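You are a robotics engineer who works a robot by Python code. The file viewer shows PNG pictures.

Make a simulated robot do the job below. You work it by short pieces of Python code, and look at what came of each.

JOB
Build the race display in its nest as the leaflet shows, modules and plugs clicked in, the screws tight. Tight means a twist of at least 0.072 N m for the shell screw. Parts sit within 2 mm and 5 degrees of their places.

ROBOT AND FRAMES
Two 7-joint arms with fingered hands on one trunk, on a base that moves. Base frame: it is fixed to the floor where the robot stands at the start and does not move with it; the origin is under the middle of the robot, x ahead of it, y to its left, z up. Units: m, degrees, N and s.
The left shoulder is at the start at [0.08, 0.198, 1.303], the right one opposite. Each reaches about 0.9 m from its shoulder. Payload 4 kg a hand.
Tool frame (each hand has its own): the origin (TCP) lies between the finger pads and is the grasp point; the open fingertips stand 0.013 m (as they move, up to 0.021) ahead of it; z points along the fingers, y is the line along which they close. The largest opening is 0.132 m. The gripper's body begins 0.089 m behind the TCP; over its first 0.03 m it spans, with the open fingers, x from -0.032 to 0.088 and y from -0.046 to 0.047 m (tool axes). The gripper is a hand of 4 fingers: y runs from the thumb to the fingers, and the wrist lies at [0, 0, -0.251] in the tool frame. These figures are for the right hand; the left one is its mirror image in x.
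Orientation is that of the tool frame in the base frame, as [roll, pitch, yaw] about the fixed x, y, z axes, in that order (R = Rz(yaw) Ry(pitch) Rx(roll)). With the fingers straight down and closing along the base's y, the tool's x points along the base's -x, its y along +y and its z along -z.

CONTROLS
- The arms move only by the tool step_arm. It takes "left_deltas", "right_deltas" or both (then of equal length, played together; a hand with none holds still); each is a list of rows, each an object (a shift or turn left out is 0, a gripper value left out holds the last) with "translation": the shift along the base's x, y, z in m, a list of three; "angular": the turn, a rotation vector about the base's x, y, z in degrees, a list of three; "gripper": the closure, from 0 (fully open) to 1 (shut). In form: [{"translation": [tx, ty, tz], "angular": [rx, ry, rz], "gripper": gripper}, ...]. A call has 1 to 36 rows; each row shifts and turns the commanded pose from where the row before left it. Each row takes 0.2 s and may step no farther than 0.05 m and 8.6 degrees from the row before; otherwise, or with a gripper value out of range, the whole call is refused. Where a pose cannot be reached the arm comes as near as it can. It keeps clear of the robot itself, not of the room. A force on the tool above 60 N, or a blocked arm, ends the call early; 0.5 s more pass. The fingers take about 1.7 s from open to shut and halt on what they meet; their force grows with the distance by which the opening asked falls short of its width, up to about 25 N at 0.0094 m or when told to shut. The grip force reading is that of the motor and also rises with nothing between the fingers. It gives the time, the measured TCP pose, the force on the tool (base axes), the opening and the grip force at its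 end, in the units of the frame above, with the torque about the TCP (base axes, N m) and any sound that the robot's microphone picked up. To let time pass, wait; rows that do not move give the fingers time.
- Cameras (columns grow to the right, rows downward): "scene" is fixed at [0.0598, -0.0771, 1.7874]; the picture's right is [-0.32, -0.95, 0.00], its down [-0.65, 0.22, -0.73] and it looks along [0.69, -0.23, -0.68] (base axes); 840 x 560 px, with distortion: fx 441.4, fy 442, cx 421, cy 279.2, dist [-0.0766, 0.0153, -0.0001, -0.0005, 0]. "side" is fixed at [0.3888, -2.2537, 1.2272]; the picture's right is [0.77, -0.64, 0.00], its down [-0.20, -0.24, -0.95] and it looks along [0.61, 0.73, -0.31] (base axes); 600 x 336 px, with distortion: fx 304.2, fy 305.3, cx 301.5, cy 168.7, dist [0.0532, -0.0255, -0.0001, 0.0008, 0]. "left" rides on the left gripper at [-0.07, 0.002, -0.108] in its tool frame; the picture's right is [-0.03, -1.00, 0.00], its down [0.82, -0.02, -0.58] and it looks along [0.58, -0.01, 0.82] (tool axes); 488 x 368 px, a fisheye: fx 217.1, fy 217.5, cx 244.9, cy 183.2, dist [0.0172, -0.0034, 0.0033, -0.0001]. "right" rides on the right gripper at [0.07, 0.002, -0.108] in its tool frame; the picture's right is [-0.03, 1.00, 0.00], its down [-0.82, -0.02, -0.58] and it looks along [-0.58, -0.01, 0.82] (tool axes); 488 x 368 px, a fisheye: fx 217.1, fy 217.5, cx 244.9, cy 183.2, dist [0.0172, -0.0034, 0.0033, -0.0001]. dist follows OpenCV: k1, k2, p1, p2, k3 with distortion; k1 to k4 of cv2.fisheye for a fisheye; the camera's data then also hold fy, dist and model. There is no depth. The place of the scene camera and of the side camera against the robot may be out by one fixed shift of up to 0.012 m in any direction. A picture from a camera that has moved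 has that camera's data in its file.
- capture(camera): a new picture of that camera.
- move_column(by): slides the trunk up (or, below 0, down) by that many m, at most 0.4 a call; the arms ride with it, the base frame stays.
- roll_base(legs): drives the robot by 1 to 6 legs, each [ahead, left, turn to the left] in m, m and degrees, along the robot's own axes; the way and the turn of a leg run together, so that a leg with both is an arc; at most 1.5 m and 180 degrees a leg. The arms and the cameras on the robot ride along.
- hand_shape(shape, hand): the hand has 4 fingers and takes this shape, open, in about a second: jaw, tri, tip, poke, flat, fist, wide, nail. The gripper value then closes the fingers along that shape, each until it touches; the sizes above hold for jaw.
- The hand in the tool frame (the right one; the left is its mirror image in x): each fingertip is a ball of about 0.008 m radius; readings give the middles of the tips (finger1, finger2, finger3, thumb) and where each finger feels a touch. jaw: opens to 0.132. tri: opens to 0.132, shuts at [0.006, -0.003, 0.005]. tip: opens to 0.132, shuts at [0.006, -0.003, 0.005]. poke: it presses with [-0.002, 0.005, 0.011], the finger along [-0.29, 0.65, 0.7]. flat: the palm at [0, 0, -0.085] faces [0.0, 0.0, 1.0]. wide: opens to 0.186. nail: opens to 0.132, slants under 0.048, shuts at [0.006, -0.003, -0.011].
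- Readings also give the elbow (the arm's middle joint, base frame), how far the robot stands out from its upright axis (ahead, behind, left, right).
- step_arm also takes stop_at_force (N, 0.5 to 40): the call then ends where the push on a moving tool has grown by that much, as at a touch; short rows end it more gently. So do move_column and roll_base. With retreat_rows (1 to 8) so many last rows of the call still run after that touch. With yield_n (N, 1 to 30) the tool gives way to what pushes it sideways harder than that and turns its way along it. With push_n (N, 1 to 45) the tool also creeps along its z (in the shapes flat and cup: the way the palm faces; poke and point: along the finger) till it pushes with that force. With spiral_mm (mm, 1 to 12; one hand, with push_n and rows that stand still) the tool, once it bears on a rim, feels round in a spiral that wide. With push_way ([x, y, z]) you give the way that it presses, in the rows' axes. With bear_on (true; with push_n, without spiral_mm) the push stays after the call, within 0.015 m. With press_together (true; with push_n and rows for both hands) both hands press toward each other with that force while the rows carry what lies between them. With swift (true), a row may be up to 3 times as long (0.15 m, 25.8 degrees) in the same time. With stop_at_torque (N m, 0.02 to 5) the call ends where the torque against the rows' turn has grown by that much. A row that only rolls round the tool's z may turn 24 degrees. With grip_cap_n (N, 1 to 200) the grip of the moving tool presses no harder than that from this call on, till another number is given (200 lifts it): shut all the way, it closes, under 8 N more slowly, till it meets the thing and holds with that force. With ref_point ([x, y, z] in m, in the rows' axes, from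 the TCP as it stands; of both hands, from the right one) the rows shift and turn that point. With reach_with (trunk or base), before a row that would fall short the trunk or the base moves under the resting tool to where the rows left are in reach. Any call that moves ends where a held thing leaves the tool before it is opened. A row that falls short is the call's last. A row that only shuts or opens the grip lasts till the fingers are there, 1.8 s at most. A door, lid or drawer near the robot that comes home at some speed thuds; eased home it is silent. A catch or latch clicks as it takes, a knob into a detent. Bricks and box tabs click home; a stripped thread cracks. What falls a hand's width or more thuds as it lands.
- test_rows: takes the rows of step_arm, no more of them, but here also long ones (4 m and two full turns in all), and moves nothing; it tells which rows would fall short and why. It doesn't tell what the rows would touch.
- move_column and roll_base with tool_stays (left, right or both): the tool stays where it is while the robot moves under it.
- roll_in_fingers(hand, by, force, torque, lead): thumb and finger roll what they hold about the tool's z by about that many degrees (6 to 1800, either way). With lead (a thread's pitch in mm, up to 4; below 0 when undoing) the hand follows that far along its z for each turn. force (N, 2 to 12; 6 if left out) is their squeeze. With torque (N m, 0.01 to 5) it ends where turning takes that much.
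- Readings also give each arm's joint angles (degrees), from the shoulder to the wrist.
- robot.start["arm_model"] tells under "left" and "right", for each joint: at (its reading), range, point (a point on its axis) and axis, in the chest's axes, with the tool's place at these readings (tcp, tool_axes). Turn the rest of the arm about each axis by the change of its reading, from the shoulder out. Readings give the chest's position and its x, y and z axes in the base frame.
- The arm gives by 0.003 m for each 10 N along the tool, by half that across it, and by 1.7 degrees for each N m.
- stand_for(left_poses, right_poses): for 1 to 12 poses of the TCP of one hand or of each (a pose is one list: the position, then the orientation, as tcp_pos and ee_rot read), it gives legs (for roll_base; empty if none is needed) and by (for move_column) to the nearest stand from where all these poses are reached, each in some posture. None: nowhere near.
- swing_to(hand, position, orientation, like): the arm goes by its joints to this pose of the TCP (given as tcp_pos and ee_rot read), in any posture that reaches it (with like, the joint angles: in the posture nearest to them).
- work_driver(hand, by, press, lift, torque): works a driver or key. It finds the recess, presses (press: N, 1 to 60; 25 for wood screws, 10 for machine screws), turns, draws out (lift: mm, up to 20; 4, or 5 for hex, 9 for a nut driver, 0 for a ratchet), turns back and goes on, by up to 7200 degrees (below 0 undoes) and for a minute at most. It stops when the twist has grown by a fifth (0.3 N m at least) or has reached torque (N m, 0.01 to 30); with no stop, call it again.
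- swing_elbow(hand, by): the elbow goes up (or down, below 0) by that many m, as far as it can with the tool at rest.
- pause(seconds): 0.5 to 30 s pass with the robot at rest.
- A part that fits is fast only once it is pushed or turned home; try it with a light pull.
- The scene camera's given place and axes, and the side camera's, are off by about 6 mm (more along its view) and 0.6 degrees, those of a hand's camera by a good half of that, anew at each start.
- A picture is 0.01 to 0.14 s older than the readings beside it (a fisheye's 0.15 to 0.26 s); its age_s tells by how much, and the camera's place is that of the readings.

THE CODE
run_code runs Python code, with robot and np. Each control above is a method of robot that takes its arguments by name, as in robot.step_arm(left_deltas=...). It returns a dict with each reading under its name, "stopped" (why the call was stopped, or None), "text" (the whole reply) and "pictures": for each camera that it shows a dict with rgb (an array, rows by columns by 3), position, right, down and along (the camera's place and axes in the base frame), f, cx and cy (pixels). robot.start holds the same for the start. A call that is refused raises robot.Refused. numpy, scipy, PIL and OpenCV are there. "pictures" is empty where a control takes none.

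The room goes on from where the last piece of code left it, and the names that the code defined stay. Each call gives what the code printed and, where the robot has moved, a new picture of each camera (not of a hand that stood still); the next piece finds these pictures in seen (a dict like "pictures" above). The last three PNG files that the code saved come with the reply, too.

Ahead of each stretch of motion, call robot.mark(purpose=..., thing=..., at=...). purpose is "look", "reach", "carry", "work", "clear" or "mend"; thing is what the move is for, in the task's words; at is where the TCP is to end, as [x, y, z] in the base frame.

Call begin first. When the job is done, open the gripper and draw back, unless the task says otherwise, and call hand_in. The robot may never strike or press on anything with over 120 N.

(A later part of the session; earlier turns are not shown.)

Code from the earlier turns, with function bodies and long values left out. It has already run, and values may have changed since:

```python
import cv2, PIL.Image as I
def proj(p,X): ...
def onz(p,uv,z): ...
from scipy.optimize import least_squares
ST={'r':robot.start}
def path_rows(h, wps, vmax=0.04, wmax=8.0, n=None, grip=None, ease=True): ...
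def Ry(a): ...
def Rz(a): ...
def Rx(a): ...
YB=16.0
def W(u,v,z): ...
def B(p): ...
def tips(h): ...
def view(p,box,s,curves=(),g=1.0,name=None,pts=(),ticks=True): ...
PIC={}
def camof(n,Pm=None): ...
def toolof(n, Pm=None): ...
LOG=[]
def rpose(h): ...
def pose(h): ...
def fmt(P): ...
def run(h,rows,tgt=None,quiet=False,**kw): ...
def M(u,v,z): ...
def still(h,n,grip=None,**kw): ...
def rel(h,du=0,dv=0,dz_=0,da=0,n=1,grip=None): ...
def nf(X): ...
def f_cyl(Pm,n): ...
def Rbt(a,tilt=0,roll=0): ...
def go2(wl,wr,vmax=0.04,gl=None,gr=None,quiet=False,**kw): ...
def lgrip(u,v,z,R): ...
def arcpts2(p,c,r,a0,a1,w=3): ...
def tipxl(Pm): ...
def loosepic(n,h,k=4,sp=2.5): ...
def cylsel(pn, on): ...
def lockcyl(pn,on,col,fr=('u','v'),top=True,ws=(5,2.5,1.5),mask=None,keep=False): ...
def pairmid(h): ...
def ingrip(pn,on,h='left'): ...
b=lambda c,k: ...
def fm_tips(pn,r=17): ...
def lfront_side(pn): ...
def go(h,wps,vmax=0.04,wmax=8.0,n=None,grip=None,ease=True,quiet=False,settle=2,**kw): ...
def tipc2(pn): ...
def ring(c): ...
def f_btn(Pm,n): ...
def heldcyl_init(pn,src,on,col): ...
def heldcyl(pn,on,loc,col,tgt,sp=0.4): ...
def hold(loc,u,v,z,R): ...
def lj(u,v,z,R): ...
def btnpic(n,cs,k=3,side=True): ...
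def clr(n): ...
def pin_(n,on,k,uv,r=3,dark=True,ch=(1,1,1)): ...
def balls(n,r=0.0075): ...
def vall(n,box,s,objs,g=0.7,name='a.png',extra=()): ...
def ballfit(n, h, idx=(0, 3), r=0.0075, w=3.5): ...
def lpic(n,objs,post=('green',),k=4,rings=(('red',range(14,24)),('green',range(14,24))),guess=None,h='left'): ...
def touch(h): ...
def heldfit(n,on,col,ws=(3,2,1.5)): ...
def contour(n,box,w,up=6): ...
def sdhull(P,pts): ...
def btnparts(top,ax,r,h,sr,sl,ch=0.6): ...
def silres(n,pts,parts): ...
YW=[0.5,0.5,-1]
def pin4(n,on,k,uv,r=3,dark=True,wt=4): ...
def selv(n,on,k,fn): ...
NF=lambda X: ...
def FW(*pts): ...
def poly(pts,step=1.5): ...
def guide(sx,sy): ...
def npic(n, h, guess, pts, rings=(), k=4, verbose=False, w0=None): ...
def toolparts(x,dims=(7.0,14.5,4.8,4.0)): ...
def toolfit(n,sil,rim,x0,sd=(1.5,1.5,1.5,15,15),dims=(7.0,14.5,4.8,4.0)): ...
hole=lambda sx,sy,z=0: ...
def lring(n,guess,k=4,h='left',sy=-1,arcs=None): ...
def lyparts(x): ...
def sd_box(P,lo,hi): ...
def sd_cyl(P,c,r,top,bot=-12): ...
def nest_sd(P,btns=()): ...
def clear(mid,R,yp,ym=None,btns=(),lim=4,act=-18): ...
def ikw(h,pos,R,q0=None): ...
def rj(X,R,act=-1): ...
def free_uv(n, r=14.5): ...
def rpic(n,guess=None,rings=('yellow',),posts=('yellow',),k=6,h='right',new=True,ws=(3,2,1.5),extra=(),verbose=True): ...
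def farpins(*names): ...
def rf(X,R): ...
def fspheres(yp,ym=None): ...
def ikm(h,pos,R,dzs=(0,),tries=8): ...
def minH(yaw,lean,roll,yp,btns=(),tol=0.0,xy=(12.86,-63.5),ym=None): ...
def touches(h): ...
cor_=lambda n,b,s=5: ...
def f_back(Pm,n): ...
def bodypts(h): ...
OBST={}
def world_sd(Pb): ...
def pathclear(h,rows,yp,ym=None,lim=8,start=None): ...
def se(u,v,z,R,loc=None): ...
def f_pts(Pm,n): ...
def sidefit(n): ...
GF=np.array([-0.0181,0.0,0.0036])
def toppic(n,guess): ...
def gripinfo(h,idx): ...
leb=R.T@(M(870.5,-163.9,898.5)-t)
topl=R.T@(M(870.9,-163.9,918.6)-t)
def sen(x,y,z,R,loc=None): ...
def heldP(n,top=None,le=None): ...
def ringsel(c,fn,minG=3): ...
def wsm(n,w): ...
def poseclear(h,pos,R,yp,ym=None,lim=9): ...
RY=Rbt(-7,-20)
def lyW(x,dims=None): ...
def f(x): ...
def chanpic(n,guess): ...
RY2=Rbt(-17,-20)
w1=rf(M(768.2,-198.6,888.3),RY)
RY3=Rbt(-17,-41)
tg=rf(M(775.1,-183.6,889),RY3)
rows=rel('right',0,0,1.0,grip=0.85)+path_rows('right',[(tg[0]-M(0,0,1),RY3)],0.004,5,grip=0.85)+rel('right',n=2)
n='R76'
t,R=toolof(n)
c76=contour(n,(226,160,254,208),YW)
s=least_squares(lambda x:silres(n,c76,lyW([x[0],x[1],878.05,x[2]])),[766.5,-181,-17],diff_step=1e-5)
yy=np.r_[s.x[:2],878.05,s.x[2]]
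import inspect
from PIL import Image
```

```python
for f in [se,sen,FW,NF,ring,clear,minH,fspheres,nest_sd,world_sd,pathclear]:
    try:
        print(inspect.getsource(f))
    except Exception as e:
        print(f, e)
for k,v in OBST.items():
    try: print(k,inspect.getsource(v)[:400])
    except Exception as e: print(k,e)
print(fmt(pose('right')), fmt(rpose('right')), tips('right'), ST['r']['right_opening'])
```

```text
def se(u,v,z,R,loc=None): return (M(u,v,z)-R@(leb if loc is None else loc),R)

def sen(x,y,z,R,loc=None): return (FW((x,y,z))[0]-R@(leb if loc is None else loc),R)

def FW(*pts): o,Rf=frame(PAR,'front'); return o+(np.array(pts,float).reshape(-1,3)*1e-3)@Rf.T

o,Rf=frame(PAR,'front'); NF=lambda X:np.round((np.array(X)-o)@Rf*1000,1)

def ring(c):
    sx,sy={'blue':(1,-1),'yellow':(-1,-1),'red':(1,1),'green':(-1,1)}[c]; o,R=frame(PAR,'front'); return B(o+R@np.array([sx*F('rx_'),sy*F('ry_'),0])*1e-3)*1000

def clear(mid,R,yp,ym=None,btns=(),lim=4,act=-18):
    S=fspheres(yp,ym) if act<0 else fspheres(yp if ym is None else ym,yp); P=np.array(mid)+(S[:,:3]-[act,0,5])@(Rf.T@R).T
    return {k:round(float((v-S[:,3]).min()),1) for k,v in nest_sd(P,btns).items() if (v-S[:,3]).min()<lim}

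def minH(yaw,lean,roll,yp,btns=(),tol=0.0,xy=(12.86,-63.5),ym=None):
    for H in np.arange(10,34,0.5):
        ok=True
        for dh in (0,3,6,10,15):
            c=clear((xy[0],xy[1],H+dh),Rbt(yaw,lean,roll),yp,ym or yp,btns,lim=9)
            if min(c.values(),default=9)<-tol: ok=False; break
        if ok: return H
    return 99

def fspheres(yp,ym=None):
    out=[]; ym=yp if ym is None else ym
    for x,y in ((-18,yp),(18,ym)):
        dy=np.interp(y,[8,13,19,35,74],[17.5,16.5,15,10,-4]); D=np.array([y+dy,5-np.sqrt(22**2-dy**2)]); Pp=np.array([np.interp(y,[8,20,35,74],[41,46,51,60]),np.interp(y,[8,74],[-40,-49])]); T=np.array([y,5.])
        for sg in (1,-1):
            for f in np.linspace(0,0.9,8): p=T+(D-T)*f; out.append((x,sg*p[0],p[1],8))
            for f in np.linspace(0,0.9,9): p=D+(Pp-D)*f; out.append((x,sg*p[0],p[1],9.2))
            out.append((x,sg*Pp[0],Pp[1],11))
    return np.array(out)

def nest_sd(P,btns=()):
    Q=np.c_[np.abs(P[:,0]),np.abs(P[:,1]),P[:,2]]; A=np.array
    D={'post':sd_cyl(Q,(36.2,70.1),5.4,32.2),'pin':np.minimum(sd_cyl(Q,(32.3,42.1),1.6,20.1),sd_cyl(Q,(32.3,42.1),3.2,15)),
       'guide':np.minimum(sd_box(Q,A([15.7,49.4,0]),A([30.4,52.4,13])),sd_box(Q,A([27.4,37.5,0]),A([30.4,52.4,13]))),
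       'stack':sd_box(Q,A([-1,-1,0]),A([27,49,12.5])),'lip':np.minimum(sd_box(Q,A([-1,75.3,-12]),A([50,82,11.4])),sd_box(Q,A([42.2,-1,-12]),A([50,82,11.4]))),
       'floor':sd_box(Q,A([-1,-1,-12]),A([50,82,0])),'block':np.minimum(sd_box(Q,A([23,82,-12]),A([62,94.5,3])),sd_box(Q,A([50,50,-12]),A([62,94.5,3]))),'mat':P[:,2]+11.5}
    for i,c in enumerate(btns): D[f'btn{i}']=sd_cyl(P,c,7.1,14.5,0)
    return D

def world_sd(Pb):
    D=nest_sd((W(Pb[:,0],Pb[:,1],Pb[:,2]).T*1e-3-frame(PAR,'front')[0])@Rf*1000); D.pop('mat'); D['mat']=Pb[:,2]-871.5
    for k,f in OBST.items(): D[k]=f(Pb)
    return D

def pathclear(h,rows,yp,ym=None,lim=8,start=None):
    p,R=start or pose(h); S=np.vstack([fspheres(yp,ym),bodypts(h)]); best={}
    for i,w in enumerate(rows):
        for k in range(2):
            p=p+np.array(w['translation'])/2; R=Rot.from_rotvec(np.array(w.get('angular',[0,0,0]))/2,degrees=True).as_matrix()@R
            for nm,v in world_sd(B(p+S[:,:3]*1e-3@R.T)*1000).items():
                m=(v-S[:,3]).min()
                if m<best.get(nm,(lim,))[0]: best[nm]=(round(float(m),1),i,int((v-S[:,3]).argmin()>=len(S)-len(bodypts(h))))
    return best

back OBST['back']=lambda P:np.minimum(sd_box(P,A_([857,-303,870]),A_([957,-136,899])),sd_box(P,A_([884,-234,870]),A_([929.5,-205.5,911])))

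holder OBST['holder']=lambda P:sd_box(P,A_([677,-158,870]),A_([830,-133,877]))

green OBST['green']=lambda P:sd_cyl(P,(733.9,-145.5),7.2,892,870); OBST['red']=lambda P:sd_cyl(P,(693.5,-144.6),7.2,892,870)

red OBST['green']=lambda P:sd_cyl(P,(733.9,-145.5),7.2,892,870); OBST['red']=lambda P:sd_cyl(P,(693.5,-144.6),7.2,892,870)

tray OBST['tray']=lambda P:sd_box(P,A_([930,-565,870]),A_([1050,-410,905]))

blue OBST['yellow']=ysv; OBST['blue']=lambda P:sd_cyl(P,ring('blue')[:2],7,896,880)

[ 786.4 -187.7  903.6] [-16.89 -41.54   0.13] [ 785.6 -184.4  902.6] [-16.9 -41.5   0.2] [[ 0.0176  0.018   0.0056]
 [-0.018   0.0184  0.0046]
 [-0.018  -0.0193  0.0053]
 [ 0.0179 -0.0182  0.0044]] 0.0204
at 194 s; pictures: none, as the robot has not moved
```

```python
n='R76'; q=camof(n); print(fmt(toolof(n)))
im=view(PIC[n],(200,150,300,225),10,[],g=0.8)
# colour segmentation
f=PIC[n]['f32']; yl=(f[...,0]+f[...,1])/2-f[...,2]
print(np.round(yl[168:208:2,234:264:1]).astype(int))
I.fromarray(im).save('a.png')
```

```text
[ 786.4 -187.7  903.6] [-16.89 -41.54   0.13]
[[ -5  -5  -5  -5  -5  -6  -6  -6  -6  -6  -6  -6  -7  -7  -7  -7  -6  -6  -6  -6  -6  -7  -6  -6  -6  -6  -5  -6  -6  -6]
 [ -5  -5  -5  -5  -6  -6  -6  -6  -6  -6  -6  -6  -6  -7  -6  -6  -6  -6  -6  -6  -6  -6  -6  -6  -6  -6  -6  -6  -6  -6]
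 [ -4  -5  -5  -5  -5  -5  -5  -5  -4  -2   0   2   4   5   6   5   4   2   0  -2  -4  -6  -6  -6  -6  -6  -6  -7  -6  -6]
 [ -4  -4  -5  -5  -5  -5  -2   6  19  34  47  54  59  61  62  60  56  50  42  31  16   3  -5  -6  -6  -6  -6  -6  -5  -5]
 [ -4  -4  -4  -4  -4  -2   8  28  54  77  90  96  98  98  98  97  93  89  84  72  50  23   4  -4  -5  -5  -4  -4  -3  -2]
 [ -3  -3  -3  -4  -2   2  16  39  65  85  94  97  98  98  97  96  92  88  86  78  60  33  11   0  -2  -1   0   1   1   2]
 [ -4  -4  -2   2  11  26  43  62  79  90  95  96  96  95  94  90  84  81  78  76  66  50  33  18   8   4   2   2   1   1]
 [ -3  -3   0  10  31  57  78  90  95  98  98  98  98  96  94  88  83  79  76  75  72  63  47  28  13   5   2   1   1   1]
 [ -3  -3   0  12  35  63  83  94  98  98  99  98  97  97  94  90  85  80  76  73  67  54  34  17   6   3   2   2   2   1]
 [ -4  -4  -1  10  34  61  82  93  98  99  99  98  98  96  95  92  88  81  74  69  62  47  27  12   4   2   2   2   2   1]
 [ -4  -4  -1  10  33  60  81  92  97  99  99 100  99  98  96  94  90  82  75  70  61  46  26  11   4   2   1   1   1   1]
 [ -4  -4  -1  10  33  60  82  94  98 100 100 100 100  99  97  94  89  84  80  77  70  56  35  17   6   2   1   1   1   1]
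 [ -4  -4  -1   9  32  59  83  95 100 102 102 102 102 102 100  96  91  86  83  82  79  71  53  31  12   4   1   2   1   1]
 [ -5  -5  -2   8  31  60  84  97 102 104 104 104 104 104 103  99  93  88  84  82  81  77  66  48  27  11   3   2   2   1]
 [ -5  -5  -3   8  29  58  82  97 103 105 105 106 106 106 105 103  98  91  86  83  81  78  72  60  38  16   4   1   1   0]
 [ -5  -5  -2   7  28  57  82  98 104 107 107 108 108 108 109 107 102  96  91  87  85  82  76  62  40  16   2  -2  -2  -1]
 [ -5  -5  -3   5  25  51  77  94 101 104 105 106 106 106 106 104 101  98  94  91  88  84  76  60  38  16   2  -3  -4  -4]
 [ -5  -5  -5  -1   8  24  40  53  60  62  63  63  64  63  61  58  56  55  54  52  49  46  39  29  15   4  -2  -4  -5  -5]
 [ -6  -6  -6  -5  -4  -2   2   5   6   7   8   8   8   8   7   6   5   5   4   4   3   3   2   0  -2  -4  -4  -4  -5  -5]
 [ -6  -5  -5  -6  -6  -6  -5  -5  -5  -5  -5  -4  -4  -5  -4  -4  -5  -5  -5  -4  -4  -4  -4  -5  -5  -5  -4  -4  -4  -4]]
at 194 s; pictures: a.png
```

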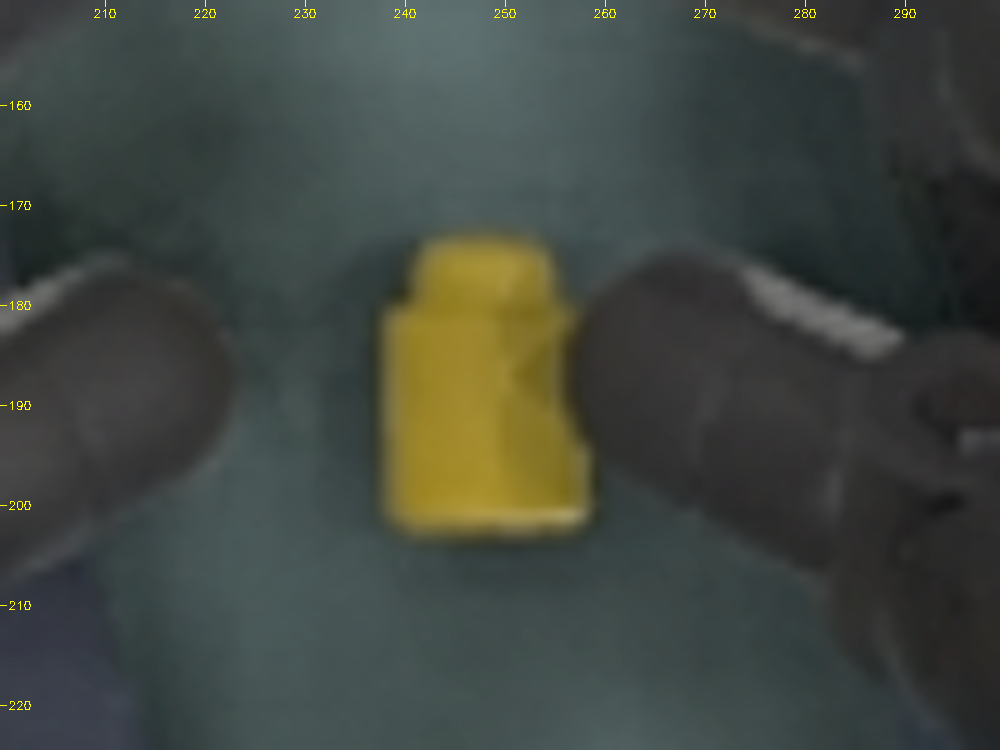

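```python
q=camof('R76')
for uv in [(248.2,191.3),(248,180.5),(248.3,202),(238.5,191),(257.9,197)]:
    print(uv, np.round(B(onz(q,uv,0.878))*1000,1))
t,R=toolof('R76')
for i in range(4): print(i,np.round(B(t+R@tips('right')[i])*1000,1), np.round(proj(q,t+R@tips('right')[i]),1))
print('cam',np.round(B(q['position'])*1000,1))
c0=B(onz(q,(248.1,190.0),0.878))*1000
ax=np.array([np.cos(np.radians(-16)),np.sin(np.radians(-16)),0])
res=[]
for yaw in (-22,-17,-12):
  for lean in (-41,-35,-28,-20,-10,0,10):
    for roll in (-15,-10,-5,0,5,10,15):
        R_=Rbt(yaw,lean,roll); X=M(c0[0],c0[1],882.0)
        c=poseclear('right',rf(X,R_)[0],R_,15.5,15.5,lim=9)
        res.append((min(c.values(),default=9),yaw,lean,roll,c))
res.sort(key=lambda x:-x[0])
for r_ in res[:15]: print(r_)
print([r_ for r_ in res if r_[1:4] in ((-17,-41,0),(-17,-41,5),(-17,-41,-5),(-17,-41,10),(-17,-41,-10))])
```

```text
(248.2, 191.3) [[ 772.5 -189.3  878. ]]
(248, 180.5) [[ 779.8 -191.5  878. ]]
(248.3, 202) [[ 765.4 -187.   878. ]]
(238.5, 191) [[ 774.8 -182.8  878. ]]
(257.9, 197) [[ 766.6 -194.5  878. ]]
0 [ 797.3 -209.8  911. ] [[268.4 135.3]]
1 [ 771.1 -202.3  888.2] [[267.5 186.2]]
2 [ 782.4 -166.3  887.7] [[210.8 186.7]]
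3 [ 807.2 -175.   912.2] [[205.7 137.4]]
cam [ 762.2 -186.9 1030.4]
Traceback (most recent call last):
  File "code162", line 13, in <module>
    R_=Rbt(yaw,lean,roll); X=M(c0[0],c0[1],882.0)
                                     ~~^^^
IndexError: index 1 is out of bounds for axis 0 with size 1
at 194 s; pictures: none, as the robot has not moved
```

```python
c0=(B(onz(q,(248.1,190.0),0.878))*1000)[0]; print(c0)
res=[]
for yaw in (-22,-17,-12):
  for lean in (-41,-35,-28,-20,-10,0,10):
    for roll in (-15,-10,-5,0,5,10,15):
        R_=Rbt(yaw,lean,roll); X=M(c0[0],c0[1],882.0)
        c=poseclear('right',rf(X,R_)[0],R_,15.5,15.5,lim=9)
        res.append((min(c.values(),default=9),yaw,lean,roll,c))
res.sort(key=lambda x:-x[0])
for r_ in res[:15]: print(r_)
for r_ in res:
    if r_[1:3]==(-17,-41): print(r_)
```

```text
[ 773.4209 -189.4942  878.    ]
(1.9, -17, -28, -10, {'post': 6.1, 'lip': 1.9, 'block': 2.5, 'holder': 2.0})
(1.7, -17, -20, -10, {'post': 7.1, 'lip': 1.7, 'block': 3.0, 'holder': 2.2})
(1.6, -22, -28, -10, {'post': 8.0, 'lip': 3.0, 'block': 1.6, 'holder': 2.3})
(1.4, -17, -35, -10, {'post': 6.3, 'lip': 1.8, 'block': 1.4, 'holder': 1.7})
(1.1, -12, -20, -10, {'post': 6.9, 'lip': 1.1, 'floor': 8.7, 'block': 3.0, 'holder': 2.0})
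(0.8, -12, -28, -10, {'post': 4.6, 'lip': 0.8, 'floor': 8.6, 'block': 3.8, 'holder': 1.8})
(0.6, -22, -35, -10, {'lip': 3.4, 'block': 0.6, 'holder': 2.0})
(0.6, -22, -28, -5, {'post': 4.0, 'lip': 0.6, 'floor': 8.2, 'block': 0.6, 'holder': 4.1})
(0.6, -22, -20, -15, {'lip': 0.8, 'block': 3.8, 'holder': 0.6})
(0.5, -12, -35, -10, {'post': 3.8, 'lip': 0.5, 'floor': 8.4, 'block': 2.6, 'holder': 1.5})
(0.4, -22, -28, -15, {'lip': 4.1, 'block': 2.9, 'holder': 0.4})
(0.3, -17, -41, -10, {'post': 7.2, 'lip': 1.8, 'floor': 9.0, 'block': 0.3, 'holder': 1.5})
(0.3, -17, -20, -15, {'lip': 2.8, 'block': 4.3, 'holder': 0.3})
(0.2, -12, -41, -10, {'post': 4.2, 'lip': 0.2, 'floor': 8.1, 'block': 1.3, 'holder': 1.3})
(0.1, -22, -35, -15, {'lip': 6.1, 'block': 2.0, 'holder': 0.1})
(0.3, -17, -41, -10, {'post': 7.2, 'lip': 1.8, 'floor': 9.0, 'block': 0.3, 'holder': 1.5})
(-0.3, -17, -41, -15, {'lip': 4.4, 'block': 1.3, 'holder': -0.3})
(-0.6, -17, -41, -5, {'post': 3.4, 'lip': -0.6, 'floor': 6.3, 'block': -0.5, 'holder': 3.0})
(-2.9, -17, -41, 0, {'post': -1.4, 'lip': -2.9, 'floor': 3.6, 'block': -1.2, 'holder': 4.5})
(-5.9, -17, -41, 5, {'post': -5.9, 'lip': -5.3, 'floor': 1.0, 'block': -2.8, 'holder': 5.9})
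(-9.9, -17, -41, 10, {'post': -9.9, 'lip': -8.1, 'floor': -1.5, 'block': -3.5, 'holder': 7.3})
(-13.2, -17, -41, 15, {'post': -13.2, 'lip': -9.8, 'floor': -4.0, 'block': -4.1, 'holder': 8.5})
at 194 s; pictures: none, as the robot has not moved
```

```python
res=[]
axv=np.array([np.cos(np.radians(-17)),np.sin(np.radians(-17)),0]); nv=np.array([-axv[1],axv[0],0])
cb=np.array([779.8,-191.5,878]) # cap bottom
for yaw in (-23,-20,-17):
  for lean in (-41,-37):
    for roll in (-8,-6,-4,-2,0):
      for yp in (18.8,):
        R_=Rbt(yaw,lean,roll); yb=B(R_[:,1])
        zm=881.7+abs(yb[2])*yp; zw=zm+yb[2]*yp
        d=np.sqrt(14.9**2-(zw-878)**2)+0.3
        wb=cb-6.5*axv-d*nv; wb[2]=zw
        mid=wb-yb*yp
        c=poseclear('right',rf(M(*mid),R_)[0],R_,yp,yp,lim=9)
        res.append((min(c.values(),default=9),yaw,lean,roll,np.round(mid,1).tolist(),round(zw,1),c))
res.sort(key=lambda x:-x[0])
for r_ in res: print(r_)
print(GF, np.round(B(pose('right')[0]+pose('right')[1]@GF)*1000,1))
```

```text
(1.4, -23, -37, -4, [777.5, -186.1, 882.7], np.float64(883.8), {'post': 7.5, 'lip': 2.6, 'block': 1.6, 'holder': 1.4})
(1.2, -23, -37, -6, [778.0, -185.8, 883.3], np.float64(884.8), {'lip': 4.1, 'block': 2.8, 'holder': 1.2})
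(1.0, -23, -41, -6, [778.1, -185.9, 883.2], np.float64(884.7), {'lip': 4.0, 'block': 2.1, 'holder': 1.0})
(1.0, -20, -37, -4, [776.6, -185.7, 882.7], np.float64(883.8), {'post': 6.0, 'lip': 1.9, 'floor': 9.0, 'block': 1.7, 'holder': 1.0})
(0.9, -23, -41, -4, [777.6, -186.1, 882.7], np.float64(883.7), {'post': 8.3, 'lip': 2.7, 'floor': 9.0, 'block': 0.9, 'holder': 1.2})
(0.9, -23, -37, -8, [778.5, -185.5, 883.8], np.float64(885.9), {'lip': 5.7, 'block': 4.1, 'holder': 0.9})
(0.9, -20, -41, -4, [776.7, -185.7, 882.7], np.float64(883.7), {'post': 6.7, 'lip': 1.9, 'floor': 8.5, 'block': 1.0, 'holder': 0.9})
(0.8, -23, -41, -8, [778.6, -185.6, 883.7], np.float64(885.6), {'lip': 5.6, 'block': 3.3, 'holder': 0.8})
(0.8, -20, -37, -6, [777.1, -185.4, 883.3], np.float64(884.8), {'post': 7.9, 'lip': 3.4, 'block': 2.9, 'holder': 0.8})
(0.7, -20, -41, -6, [777.2, -185.5, 883.2], np.float64(884.7), {'post': 8.5, 'lip': 3.3, 'block': 2.1, 'holder': 0.7})
(0.6, -20, -37, -2, [776.2, -185.9, 882.2], np.float64(882.7), {'post': 3.6, 'lip': 0.6, 'floor': 7.2, 'block': 0.7, 'holder': 1.2})
(0.6, -17, -37, -4, [775.7, -185.3, 882.7], np.float64(883.8), {'post': 4.3, 'lip': 1.2, 'floor': 8.6, 'block': 1.9, 'holder': 0.6})
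(0.5, -23, -37, -2, [777.1, -186.3, 882.2], np.float64(882.7), {'post': 5.4, 'lip': 1.3, 'floor': 7.7, 'block': 0.5, 'holder': 1.6})
(0.5, -20, -41, -8, [777.7, -185.2, 883.7], np.float64(885.6), {'lip': 4.9, 'block': 3.3, 'holder': 0.5})
(0.5, -20, -37, -8, [777.6, -185.0, 883.8], np.float64(885.9), {'lip': 5.1, 'block': 4.2, 'holder': 0.5})
(0.5, -17, -41, -4, [775.8, -185.4, 882.7], np.float64(883.7), {'post': 4.8, 'lip': 1.2, 'floor': 8.1, 'block': 1.2, 'holder': 0.5})
(0.4, -17, -41, -6, [776.3, -185.1, 883.2], np.float64(884.7), {'post': 6.9, 'lip': 2.6, 'block': 2.2, 'holder': 0.4})
(0.4, -17, -37, -6, [776.2, -185.0, 883.3], np.float64(884.8), {'post': 6.5, 'lip': 2.8, 'block': 3.0, 'holder': 0.4})
(0.2, -17, -41, -8, [776.8, -184.8, 883.7], np.float64(885.6), {'post': 8.9, 'lip': 4.2, 'block': 3.4, 'holder': 0.2})
(0.1, -17, -37, -8, [776.7, -184.6, 883.8], np.float64(885.9), {'post': 8.6, 'lip': 4.5, 'block': 4.2, 'holder': 0.1})
(-0.0, -20, -41, -2, [776.2, -185.9, 882.2], np.float64(882.7), {'post': 4.5, 'lip': 0.7, 'floor': 6.8, 'block': -0.0, 'holder': 1.1})
(-0.0, -17, -41, -2, [775.3, -185.6, 882.2], np.float64(882.7), {'post': 2.5, 'lip': -0.0, 'floor': 6.4, 'block': 0.2, 'holder': 0.7})
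(-0.1, -17, -37, -2, [775.2, -185.5, 882.2], np.float64(882.7), {'post': 1.8, 'lip': -0.1, 'floor': 6.9, 'block': 1.0, 'holder': 0.7})
(-0.2, -23, -41, -2, [777.1, -186.3, 882.2], np.float64(882.7), {'post': 6.5, 'lip': 1.5, 'floor': 7.3, 'block': -0.2, 'holder': 1.4})
(-0.5, -20, -37, 0, [775.7, -186.0, 881.7], np.float64(881.7), {'post': 1.2, 'lip': -0.5, 'floor': 5.5, 'block': -0.4, 'holder': 1.3})
(-0.6, -23, -37, 0, [776.6, -186.4, 881.7], np.float64(881.7), {'post': 3.1, 'lip': 0.2, 'floor': 6.0, 'block': -0.6, 'holder': 1.8})
(-1.1, -20, -41, 0, [775.7, -186.0, 881.7], np.float64(881.7), {'post': 2.4, 'lip': -0.4, 'floor': 5.2, 'block': -1.1, 'holder': 1.2})
(-1.2, -17, -41, 0, [774.8, -185.7, 881.7], np.float64(881.7), {'post': 0.4, 'lip': -1.2, 'floor': 4.8, 'block': -0.8, 'holder': 0.8})
(-1.2, -17, -37, 0, [774.8, -185.7, 881.7], np.float64(881.7), {'post': -0.6, 'lip': -1.2, 'floor': 5.1, 'block': -0.1, 'holder': 0.9})
(-1.3, -23, -41, 0, [776.6, -186.4, 881.7], np.float64(881.7), {'post': 4.5, 'lip': 0.5, 'floor': 5.7, 'block': -1.3, 'holder': 1.5})
[-0.0181  0.      0.0036] [ 775.7 -184.4  888.9]
at 194 s; pictures: none, as the robot has not moved
```

```python
RY4=Rbt(-17.5,-38.5,-3)
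robot.mark(purpose='reach',thing='yellow button',at=rf(M(774.6,-185.6,882.6),RY4)[0].tolist())
r=go('right',[rf(M(774.6,-185.8,887.5),RY4),rf(M(774.6,-185.8,882.6),RY4)],vmax=0.003,wmax=3,stop_at_force=3.0)
print(r['stopped']); gripinfo('right',[0,1,2,3])
t,R=pose('right'); print(np.round(B(t+R@GF)*1000,1))
chanpic('R77',t)
t,R=toolof('R77'); print(np.round(B(t+R@GF)*1000,1)); print(tips('right'))
view(PIC['R77'],(190,140,310,230),8,[balls('R77')],g=0.8,name='a.png');
```

```text
t=195.5 right cam [ 784.1 -185.8  895.9] [-17.44 -38.41  -2.91] | read [ 784.4 -186.   895.4] [-17.3 -38.4  -3.1] | aim [ 786.  -189.2  896.7] [-17.5 -38.5  -3. ]
   F [-0.5  0.2  1.8] T [0.0, 0.0, -0.01] open 0.0204 grip 0.1 q [-63.2, -2.4, 42.3, 47.2, 109.5, 102.4, -37.4]
   > left_mean force: [-0.02, 0.31, -0.21]
   > right_mean force: [0.38, 0.18, 0.52]
   > right_touch: [-, -, [-0.0222, -0.0167, 0.0141], -]
None
  tip [-18.2 -17.8   4.5] touch [-22.2 -16.7  14.1] vec in bench [  2.2  -2.3 -10. ]
[ 772.6 -182.4  881.8]
pic.R77 0=1.99(0.36) 1=-2.47(0.29) 2=1.02(0.47) 3=-0.03(0.11) 4=-0.04(0.12) 5=-0.02(0.10)
med|r| 0.12 bad: []
R77 [ 785.4 -188.8  896.9] [-17.44 -38.45  -2.95] far pair mid [ -2.8 119.9   0.3]
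[ 773.9 -185.4  882.9]
[[ 0.0176  0.018   0.0056]
 [-0.018   0.0184  0.0046]
 [-0.0182 -0.0178  0.0045]
 [ 0.0179 -0.0182  0.0044]]
at 196 s; pictures: scene, right, side, a.png
```

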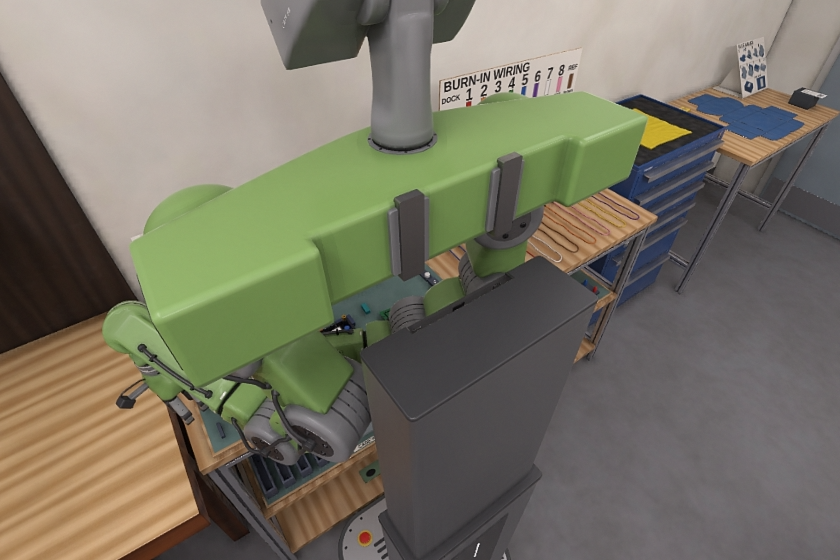

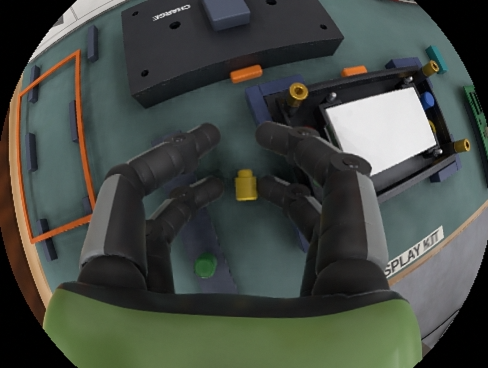

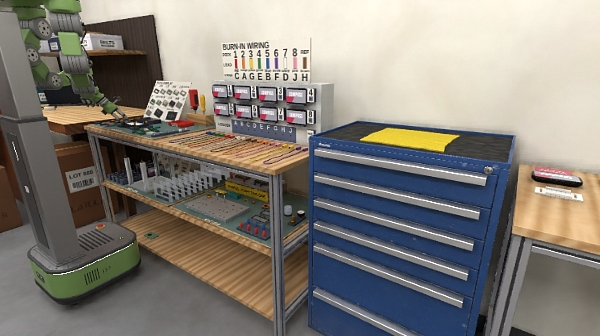

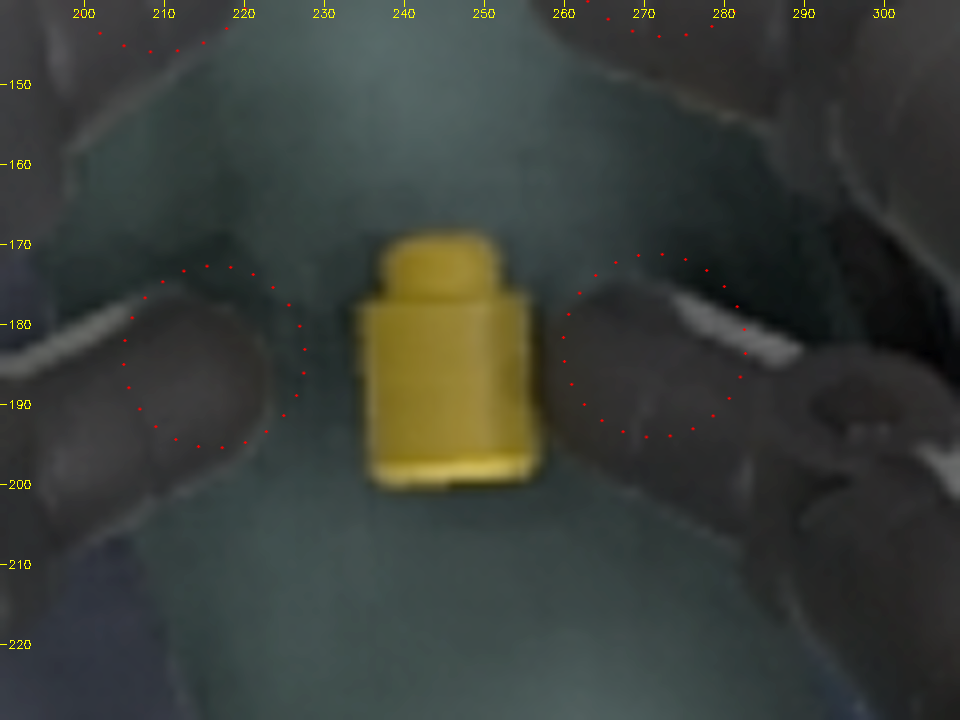

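```python
robot.mark(purpose='reach',thing='yellow button',at=pose('right')[0].tolist())
r=still('right',2,grip=1.0,grip_cap_n=4)
gripinfo('right',[0,1,2,3]); print(tips('right'))
chanpic('R78',pose('right')[0])
view(PIC['R78'],(190,140,310,230),8,[],g=0.8,name='a.png');
```

```text
t=197.0 right cam [ 784.  -186.   895.5] [-17.43 -38.38  -2.95] | read [ 784.3 -186.2  895.1] [-17.3 -38.4  -3.1]
   F [0.1 0.3 0.5] T [0.04, 0.0, -0.04] open 0.002 grip 4.3 q [-63.2, -2.4, 42.3, 47.2, 109.6, 102.4, -37.4]
   > left_mean force: [0.13, -0.13, 0.1]
   > right_mean force: [0.13, 0.58, 1.32]
   > right_touch: [-, [-0.0204, 0.0074, 0.0055], [-0.0201, -0.0069, 0.0074], -]
  tip [-18.1  11.7   3.8] touch [-20.4   7.4   5.5] vec in bench [ 0.7  4.2 -2.9]
  tip [-18.1 -13.6   4.8] touch [-20.1  -6.9   7.4] vec in bench [-2.2 -6.5 -3. ]
[[ 0.0181  0.0081  0.006 ]
 [-0.0181  0.0117  0.0038]
 [-0.0181 -0.0136  0.0048]
 [ 0.0179 -0.005   0.0049]]
pic.R78 0=1.94(0.36) 1=-2.75(0.29) 2=1.00(0.46) 3=-0.01(0.11) 4=-0.03(0.12) 5=-0.04(0.10)
med|r| 0.15 bad: []
R78 [ 785.2 -189.1  896.6] [-17.45 -38.41  -2.97] far pair mid [ -3.1 119.7  -0. ]
at 197 s; pictures: scene, right, side, a.png
```

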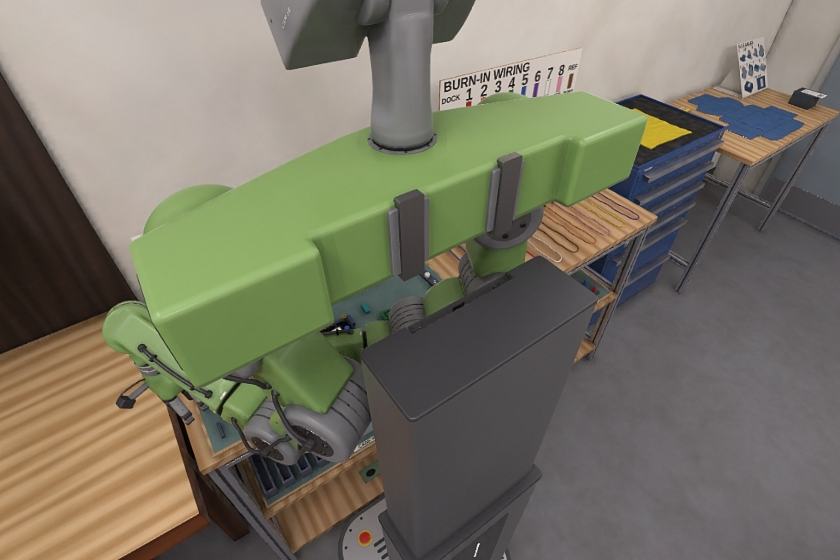

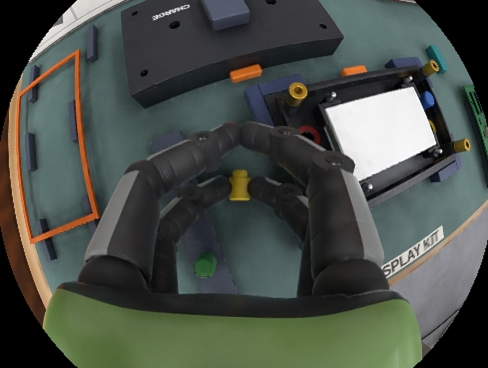

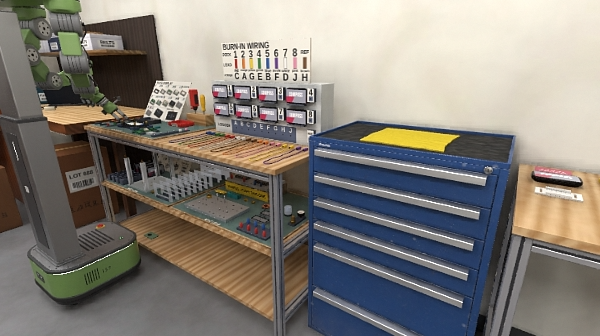

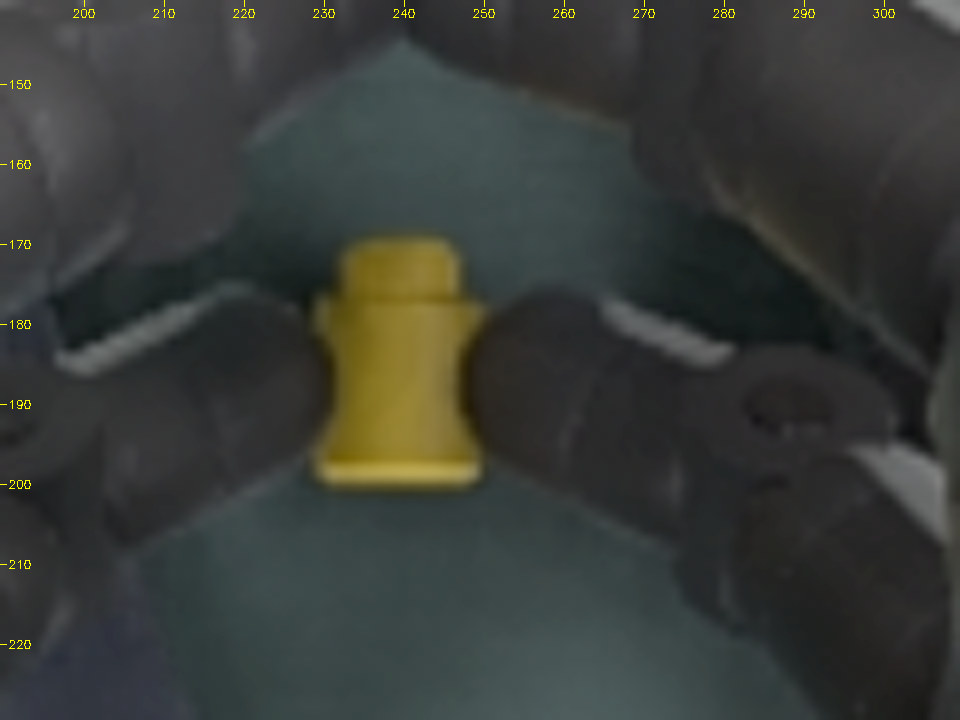

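```python
q=camof('R78'); t,R=toolof('R78')
cbw=onz(q,(239.4,177.0),0.885)[0]; cbw[2]=0.878
ct=onz(q,(239.3,197.5),0.8845)[0]; ct[2]=0.878
print(np.round(B(cbw)*1000,1),np.round(B(ct)*1000,1))
axw=W(np.cos(np.radians(-17)),np.sin(np.radians(-17)),0)
leb_blue=leb.copy(); topl_blue=topl.copy()
leb=R.T@(cbw+axw*0.0044-t); topl=R.T@(cbw-axw*0.0157-t); axl=R.T@axw
print(np.round(leb*1000,1),np.round(topl*1000,1),np.round(axl,3), np.round(leb_blue*1000,1))
for L in (47,49,51):
    RS_=Rbt(-180,L,0); print(L,np.round(B(RS_@axl),3), poseclear('right',se(869,-163,898.6,RS_)[0],RS_,12.5,8)); ikm('right',se(869,-163,898.6,RS_)[0],RS_)
view(q,(190,140,310,230),8,[heldP('R78')],g=0.8,name='a.png');
print([ (i,l[0],fmt(l[2])) for i,l in enumerate(LOG)][-40:])
```

```text
[ 780.2 -188.   878. ] [ 767.9 -183.3  878. ]
[-12.1  -0.3  14.2] [-27.8   0.5   1.7] [ 0.784 -0.04   0.62 ] [-21.5   0.4  22.8]
47 [-0.081 -0.04  -0.996] {'back': 2.2, 'holder': 4.3}
   dz 0 [-57, 3, 21, 65, 116, 78, 135] err 0.0 margin 36.9 j 7
49 [-0.046 -0.04  -0.998] {'back': 2.1, 'holder': 3.8}
   dz 0 [-58, 3, 20, 65, 113, 77, 138] err 0.0 margin 34.3 j 7
51 [-0.011 -0.04  -0.999] {'back': 2.0, 'holder': 3.3, 'green': 6.0, 'red': 6.5}
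   dz 0 [-59, 3, 20, 64, 111, 76, 140] err 0.0 margin 31.6 j 7
[(67, 'left', '[ 793.3 -379.6  919.7] [-75.13 -20.06   0.01]'), (68, 'left', '[ 791.6 -385.7  920.4] [-74.83 -20.13  -0.13]'), (69, 'left', '[ 792.2 -384.6  919.3] [-72.24 -25.34  -4.26]'), (70, 'left', '[ 792.  -387.5  916.5] [-72.3  -25.29  -4.17]'), (71, 'right', '[ 781.5 -382.8  912.9] [-84.75 -17.09  -0.25]'), (72, 'right', '[ 784.9 -383.1  902.1] [-87.31 -20.84   1.06]'), (73, 'right', '[ 782.  -385.2  900.4] [-87.16 -20.77   0.94]'), (74, 'right', '[ 782.  -385.4  900.5] [-87.19 -20.78   0.96]'), (75, 'right', '[ 783.3 -383.7  906.2] [-87.15 -20.88   1.04]'), (76, 'right', '[ 772.6 -384.2  905.2] [-87.22 -20.97   0.99]'), (77, 'right', '[ 774.5 -381.4  909.1] [-88.8  -36.12   0.11]'), (78, 'right', '[ 775.1 -381.9  902.9] [-88.98 -35.92   0.38]'), (79, 'right', '[ 775.2 -382.1  902.5] [-88.9  -35.97   0.3 ]'), (80, 'right', '[ 775.2 -382.   902.8] [-88.91 -35.96   0.33]'), (81, 'right', '[ 775.4 -380.3  910.2] [-88.78 -36.02   0.14]'), (82, 'right', '[ 847.7 -163.2  912.3] [-179.74   47.76    0.1 ]'), (83, 'right', '[ 851.4 -162.3  900.1] [-179.58   47.59    0.35]'), (84, 'right', '[ 852.  -162.9  898.5] [-179.61   47.57    0.28]'), (85, 'right', '[ 852.  -162.8  898.5] [-179.6    47.56    0.29]'), (86, 'right', '[ 852.1 -162.8  898.3] [-179.6    47.54    0.29]'), (87, 'right', '[ 852.3 -163.5  933.6] [-179.98   -9.8     0.24]'), (88, 'right', '[ 850.9 -161.4  924.3] [179.57  -9.7   -0.12]'), (89, 'right', '[ 852.8 -162.7  923.4] [179.47  -9.55   0.01]'), (90, 'right', '[ 852.7 -162.6  923.4] [179.46  -9.56   0.02]'), (91, 'right', '[ 852.8 -162.6  923.4] [179.47  -9.56   0.02]'), (92, 'right', '[ 791.4 -384.7  929.6] [-73.77  -9.99  -0.4 ]'), (93, 'right', '[ 795.6 -385.4  909.7] [-73.91  -9.44   0.13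]'), (94, 'right', '[ 793.3 -384.7  906.7] [-73.93  -9.4    0.18]'), (95, 'right', '[ 795.2 -385.3  904.6] [-73.88  -9.41   0.15]'), (96, 'right', '[ 794.8 -385.5  902. ] [-73.9   -9.45   0.32]'), (97, 'right', '[ 794.7 -385.2  902.4] [-73.94  -9.41   0.3 ]'), (98, 'right', '[ 789.2 -179.6  917.6] [ -7.06 -19.74  -0.08]'), (99, 'right', '[ 787.9 -175.8  903.1] [ -7.09 -19.69  -0.24]'), (100, 'right', '[ 789.  -156.4  901.3] [ -7.09 -19.77  -0.05]'), (101, 'right', '[ 783.5 -200.7  908.7] [ -7.17 -19.79  -0.13]'), (102, 'right', '[ 783.8 -199.2  898.3] [ -7.07 -19.83  -0.19]'), (103, 'right', '[ 791.4 -187.4  897.9] [-17.14 -19.73  -0.19]'), (104, 'right', '[ 785.9 -184.5  903.2] [-16.83 -41.51   0.15]'), (105, 'right', '[ 784.1 -185.8  895.9] [-17.44 -38.41  -2.91]'), (106, 'right', '[ 784.  -186.   895.5] [-17.43 -38.38  -2.95]')]
at 197 s; pictures: a.png
```

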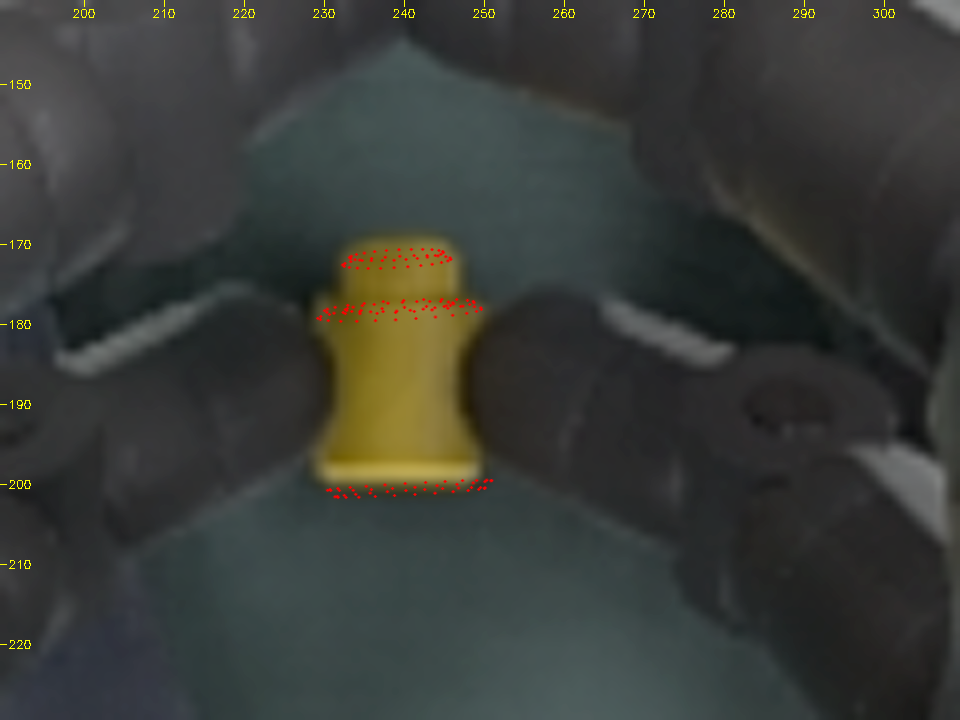

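```python
axl=np.array([0.784,0,0.621]); leb=np.array([-0.0117,0.0001,0.0145]); topl=leb-axl*0.0201
RS=Rbt(-180,49,0)
robot.mark(purpose='carry',thing='yellow button',at=se(869,-163,899,RS)[0].tolist())
r=run('right',rel('right',0,0.7,4)+rel('right',0,0.7,6)+rel('right',n=2))
gripinfo('right',[0,1,2,3])
chanpic('R79',pose('right')[0])
view(camof('R79'),(190,140,310,230),8,[heldP('R79')],g=0.8,name='a.png');
```

```text
t=198.1 right cam [ 784.2 -185.6  905.6] [-17.42 -38.51  -2.88] | read [ 784.1 -184.3  904.5] [-17.3 -38.4  -3.1]
   F [0.6 0.  0.2] T [0.01, -0.02, 0.01] open 0.001 grip 3.8 q [-63.2, -3.0, 43.8, 47.8, 108.9, 104.1, -39.0]
   > left_mean force: [-0.1, -0.07, -0.08]
   > right_mean force: [0.06, -0.09, 0.13]
   > right_touch: [-, [-0.0199, 0.0067, 0.0072], [-0.019, -0.0069, 0.0071], -]
  tip [-18.7  11.7   5. ] touch [-19.9   6.7   7.2] vec in bench [ 2.   4.5 -2.7]
  tip [-18.6 -11.3   4.7] touch [-19.   -6.9   7.1] vec in bench [-0.4 -4.6 -2. ]
pic.R79 0=1.22(0.38) 1=-1.89(0.32) 2=0.20(0.50) 3=-0.02(0.11) 4=-0.02(0.12) 5=-0.03(0.10)
med|r| 0.12 bad: []
R79 [ 784.9 -187.8  905.8] [-17.44 -38.53  -2.9 ] far pair mid [ -3.3 121.    9.2]
at 198 s; pictures: scene, right, side, a.png
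```

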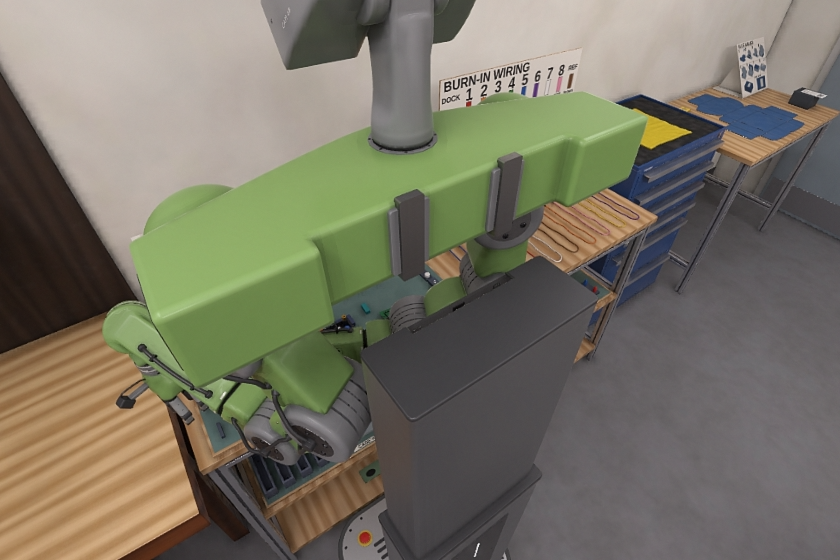

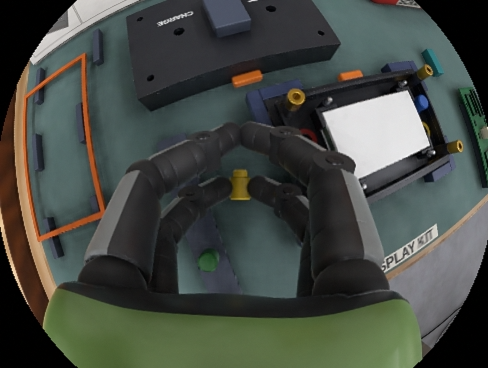

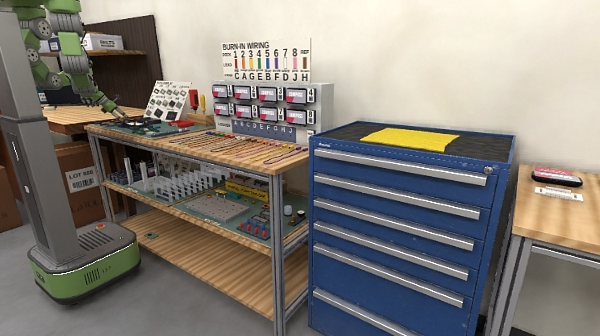

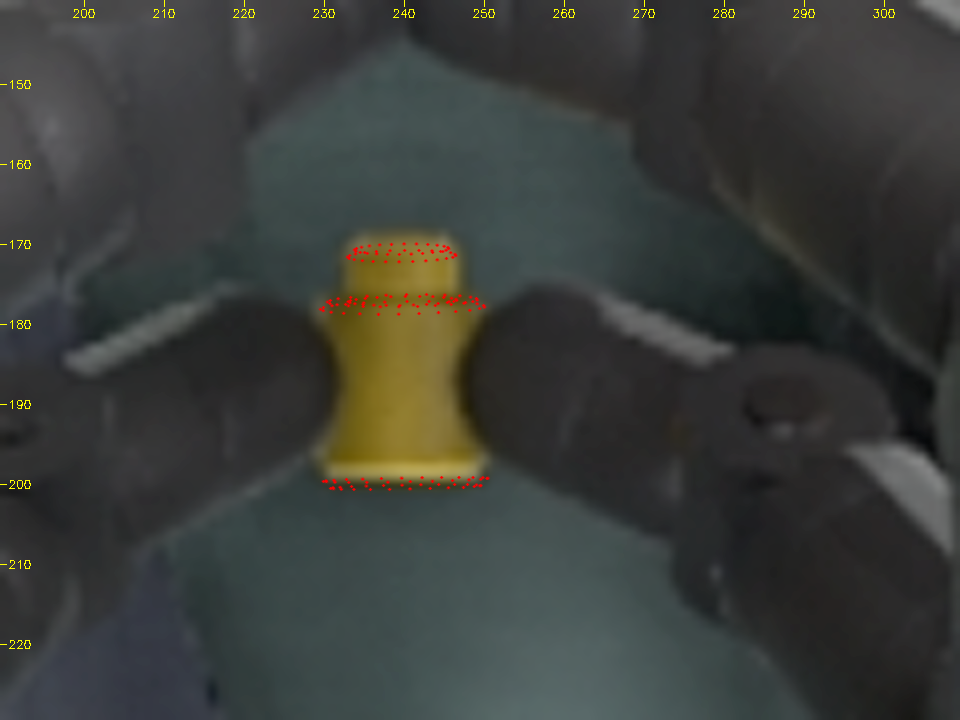

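```python
def Rl(yaw,lean): return Rz(YB)@Ry(-lean)@Rz(yaw)@Rx(180)   # body leans toward the robot
R0_=pose('right')[1]
wps=[rf(M(780,-178,912),Rl(-30,36)),rf(M(812,-165,925),Rl(-95,32)),rf(M(850,-162,926),Rl(-150,42)),se(869,-163,909,RS)]
rows=path_rows('right',wps,vmax=0.02,wmax=8.4)
print(len(rows),pathclear('right',rows,12,7,lim=14))
print(robot.test_rows(right_deltas=rows[:36])['text'])
for w in wps: ikm('right',*w)
```

```text
22 {'post': (9.6, 0, 0), 'lip': (9.9, 0, 0), 'block': (10.7, 0, 0), 'mat': (13.0, 0, 0), 'holder': (11.4, 20, 0), 'back': (6.7, 21, 0)}
every row is in reach
right fingertips at the last pose, as now bent (base frame): [[0.853, 0.085, 0.892], [0.874, 0.096, 0.92], [0.881, 0.073, 0.92], [0.856, 0.074, 0.892]]
   dz 0 [-58, -15, 46, 65, 122, 93, -27] err 0.0 margin 42.4 j 5
   dz 0 [-55, -7, 38, 68, 125, 97, 31] err 0.0 margin 39.3 j 5
   dz 0 [-57, -2, 28, 68, 119, 86, 96] err 0.0 margin 44.8 j 5
   dz 0 [-58, 2, 22, 66, 113, 79, 136] err 0.0 margin 36.4 j 7
at 198 s; pictures: scene, side
```

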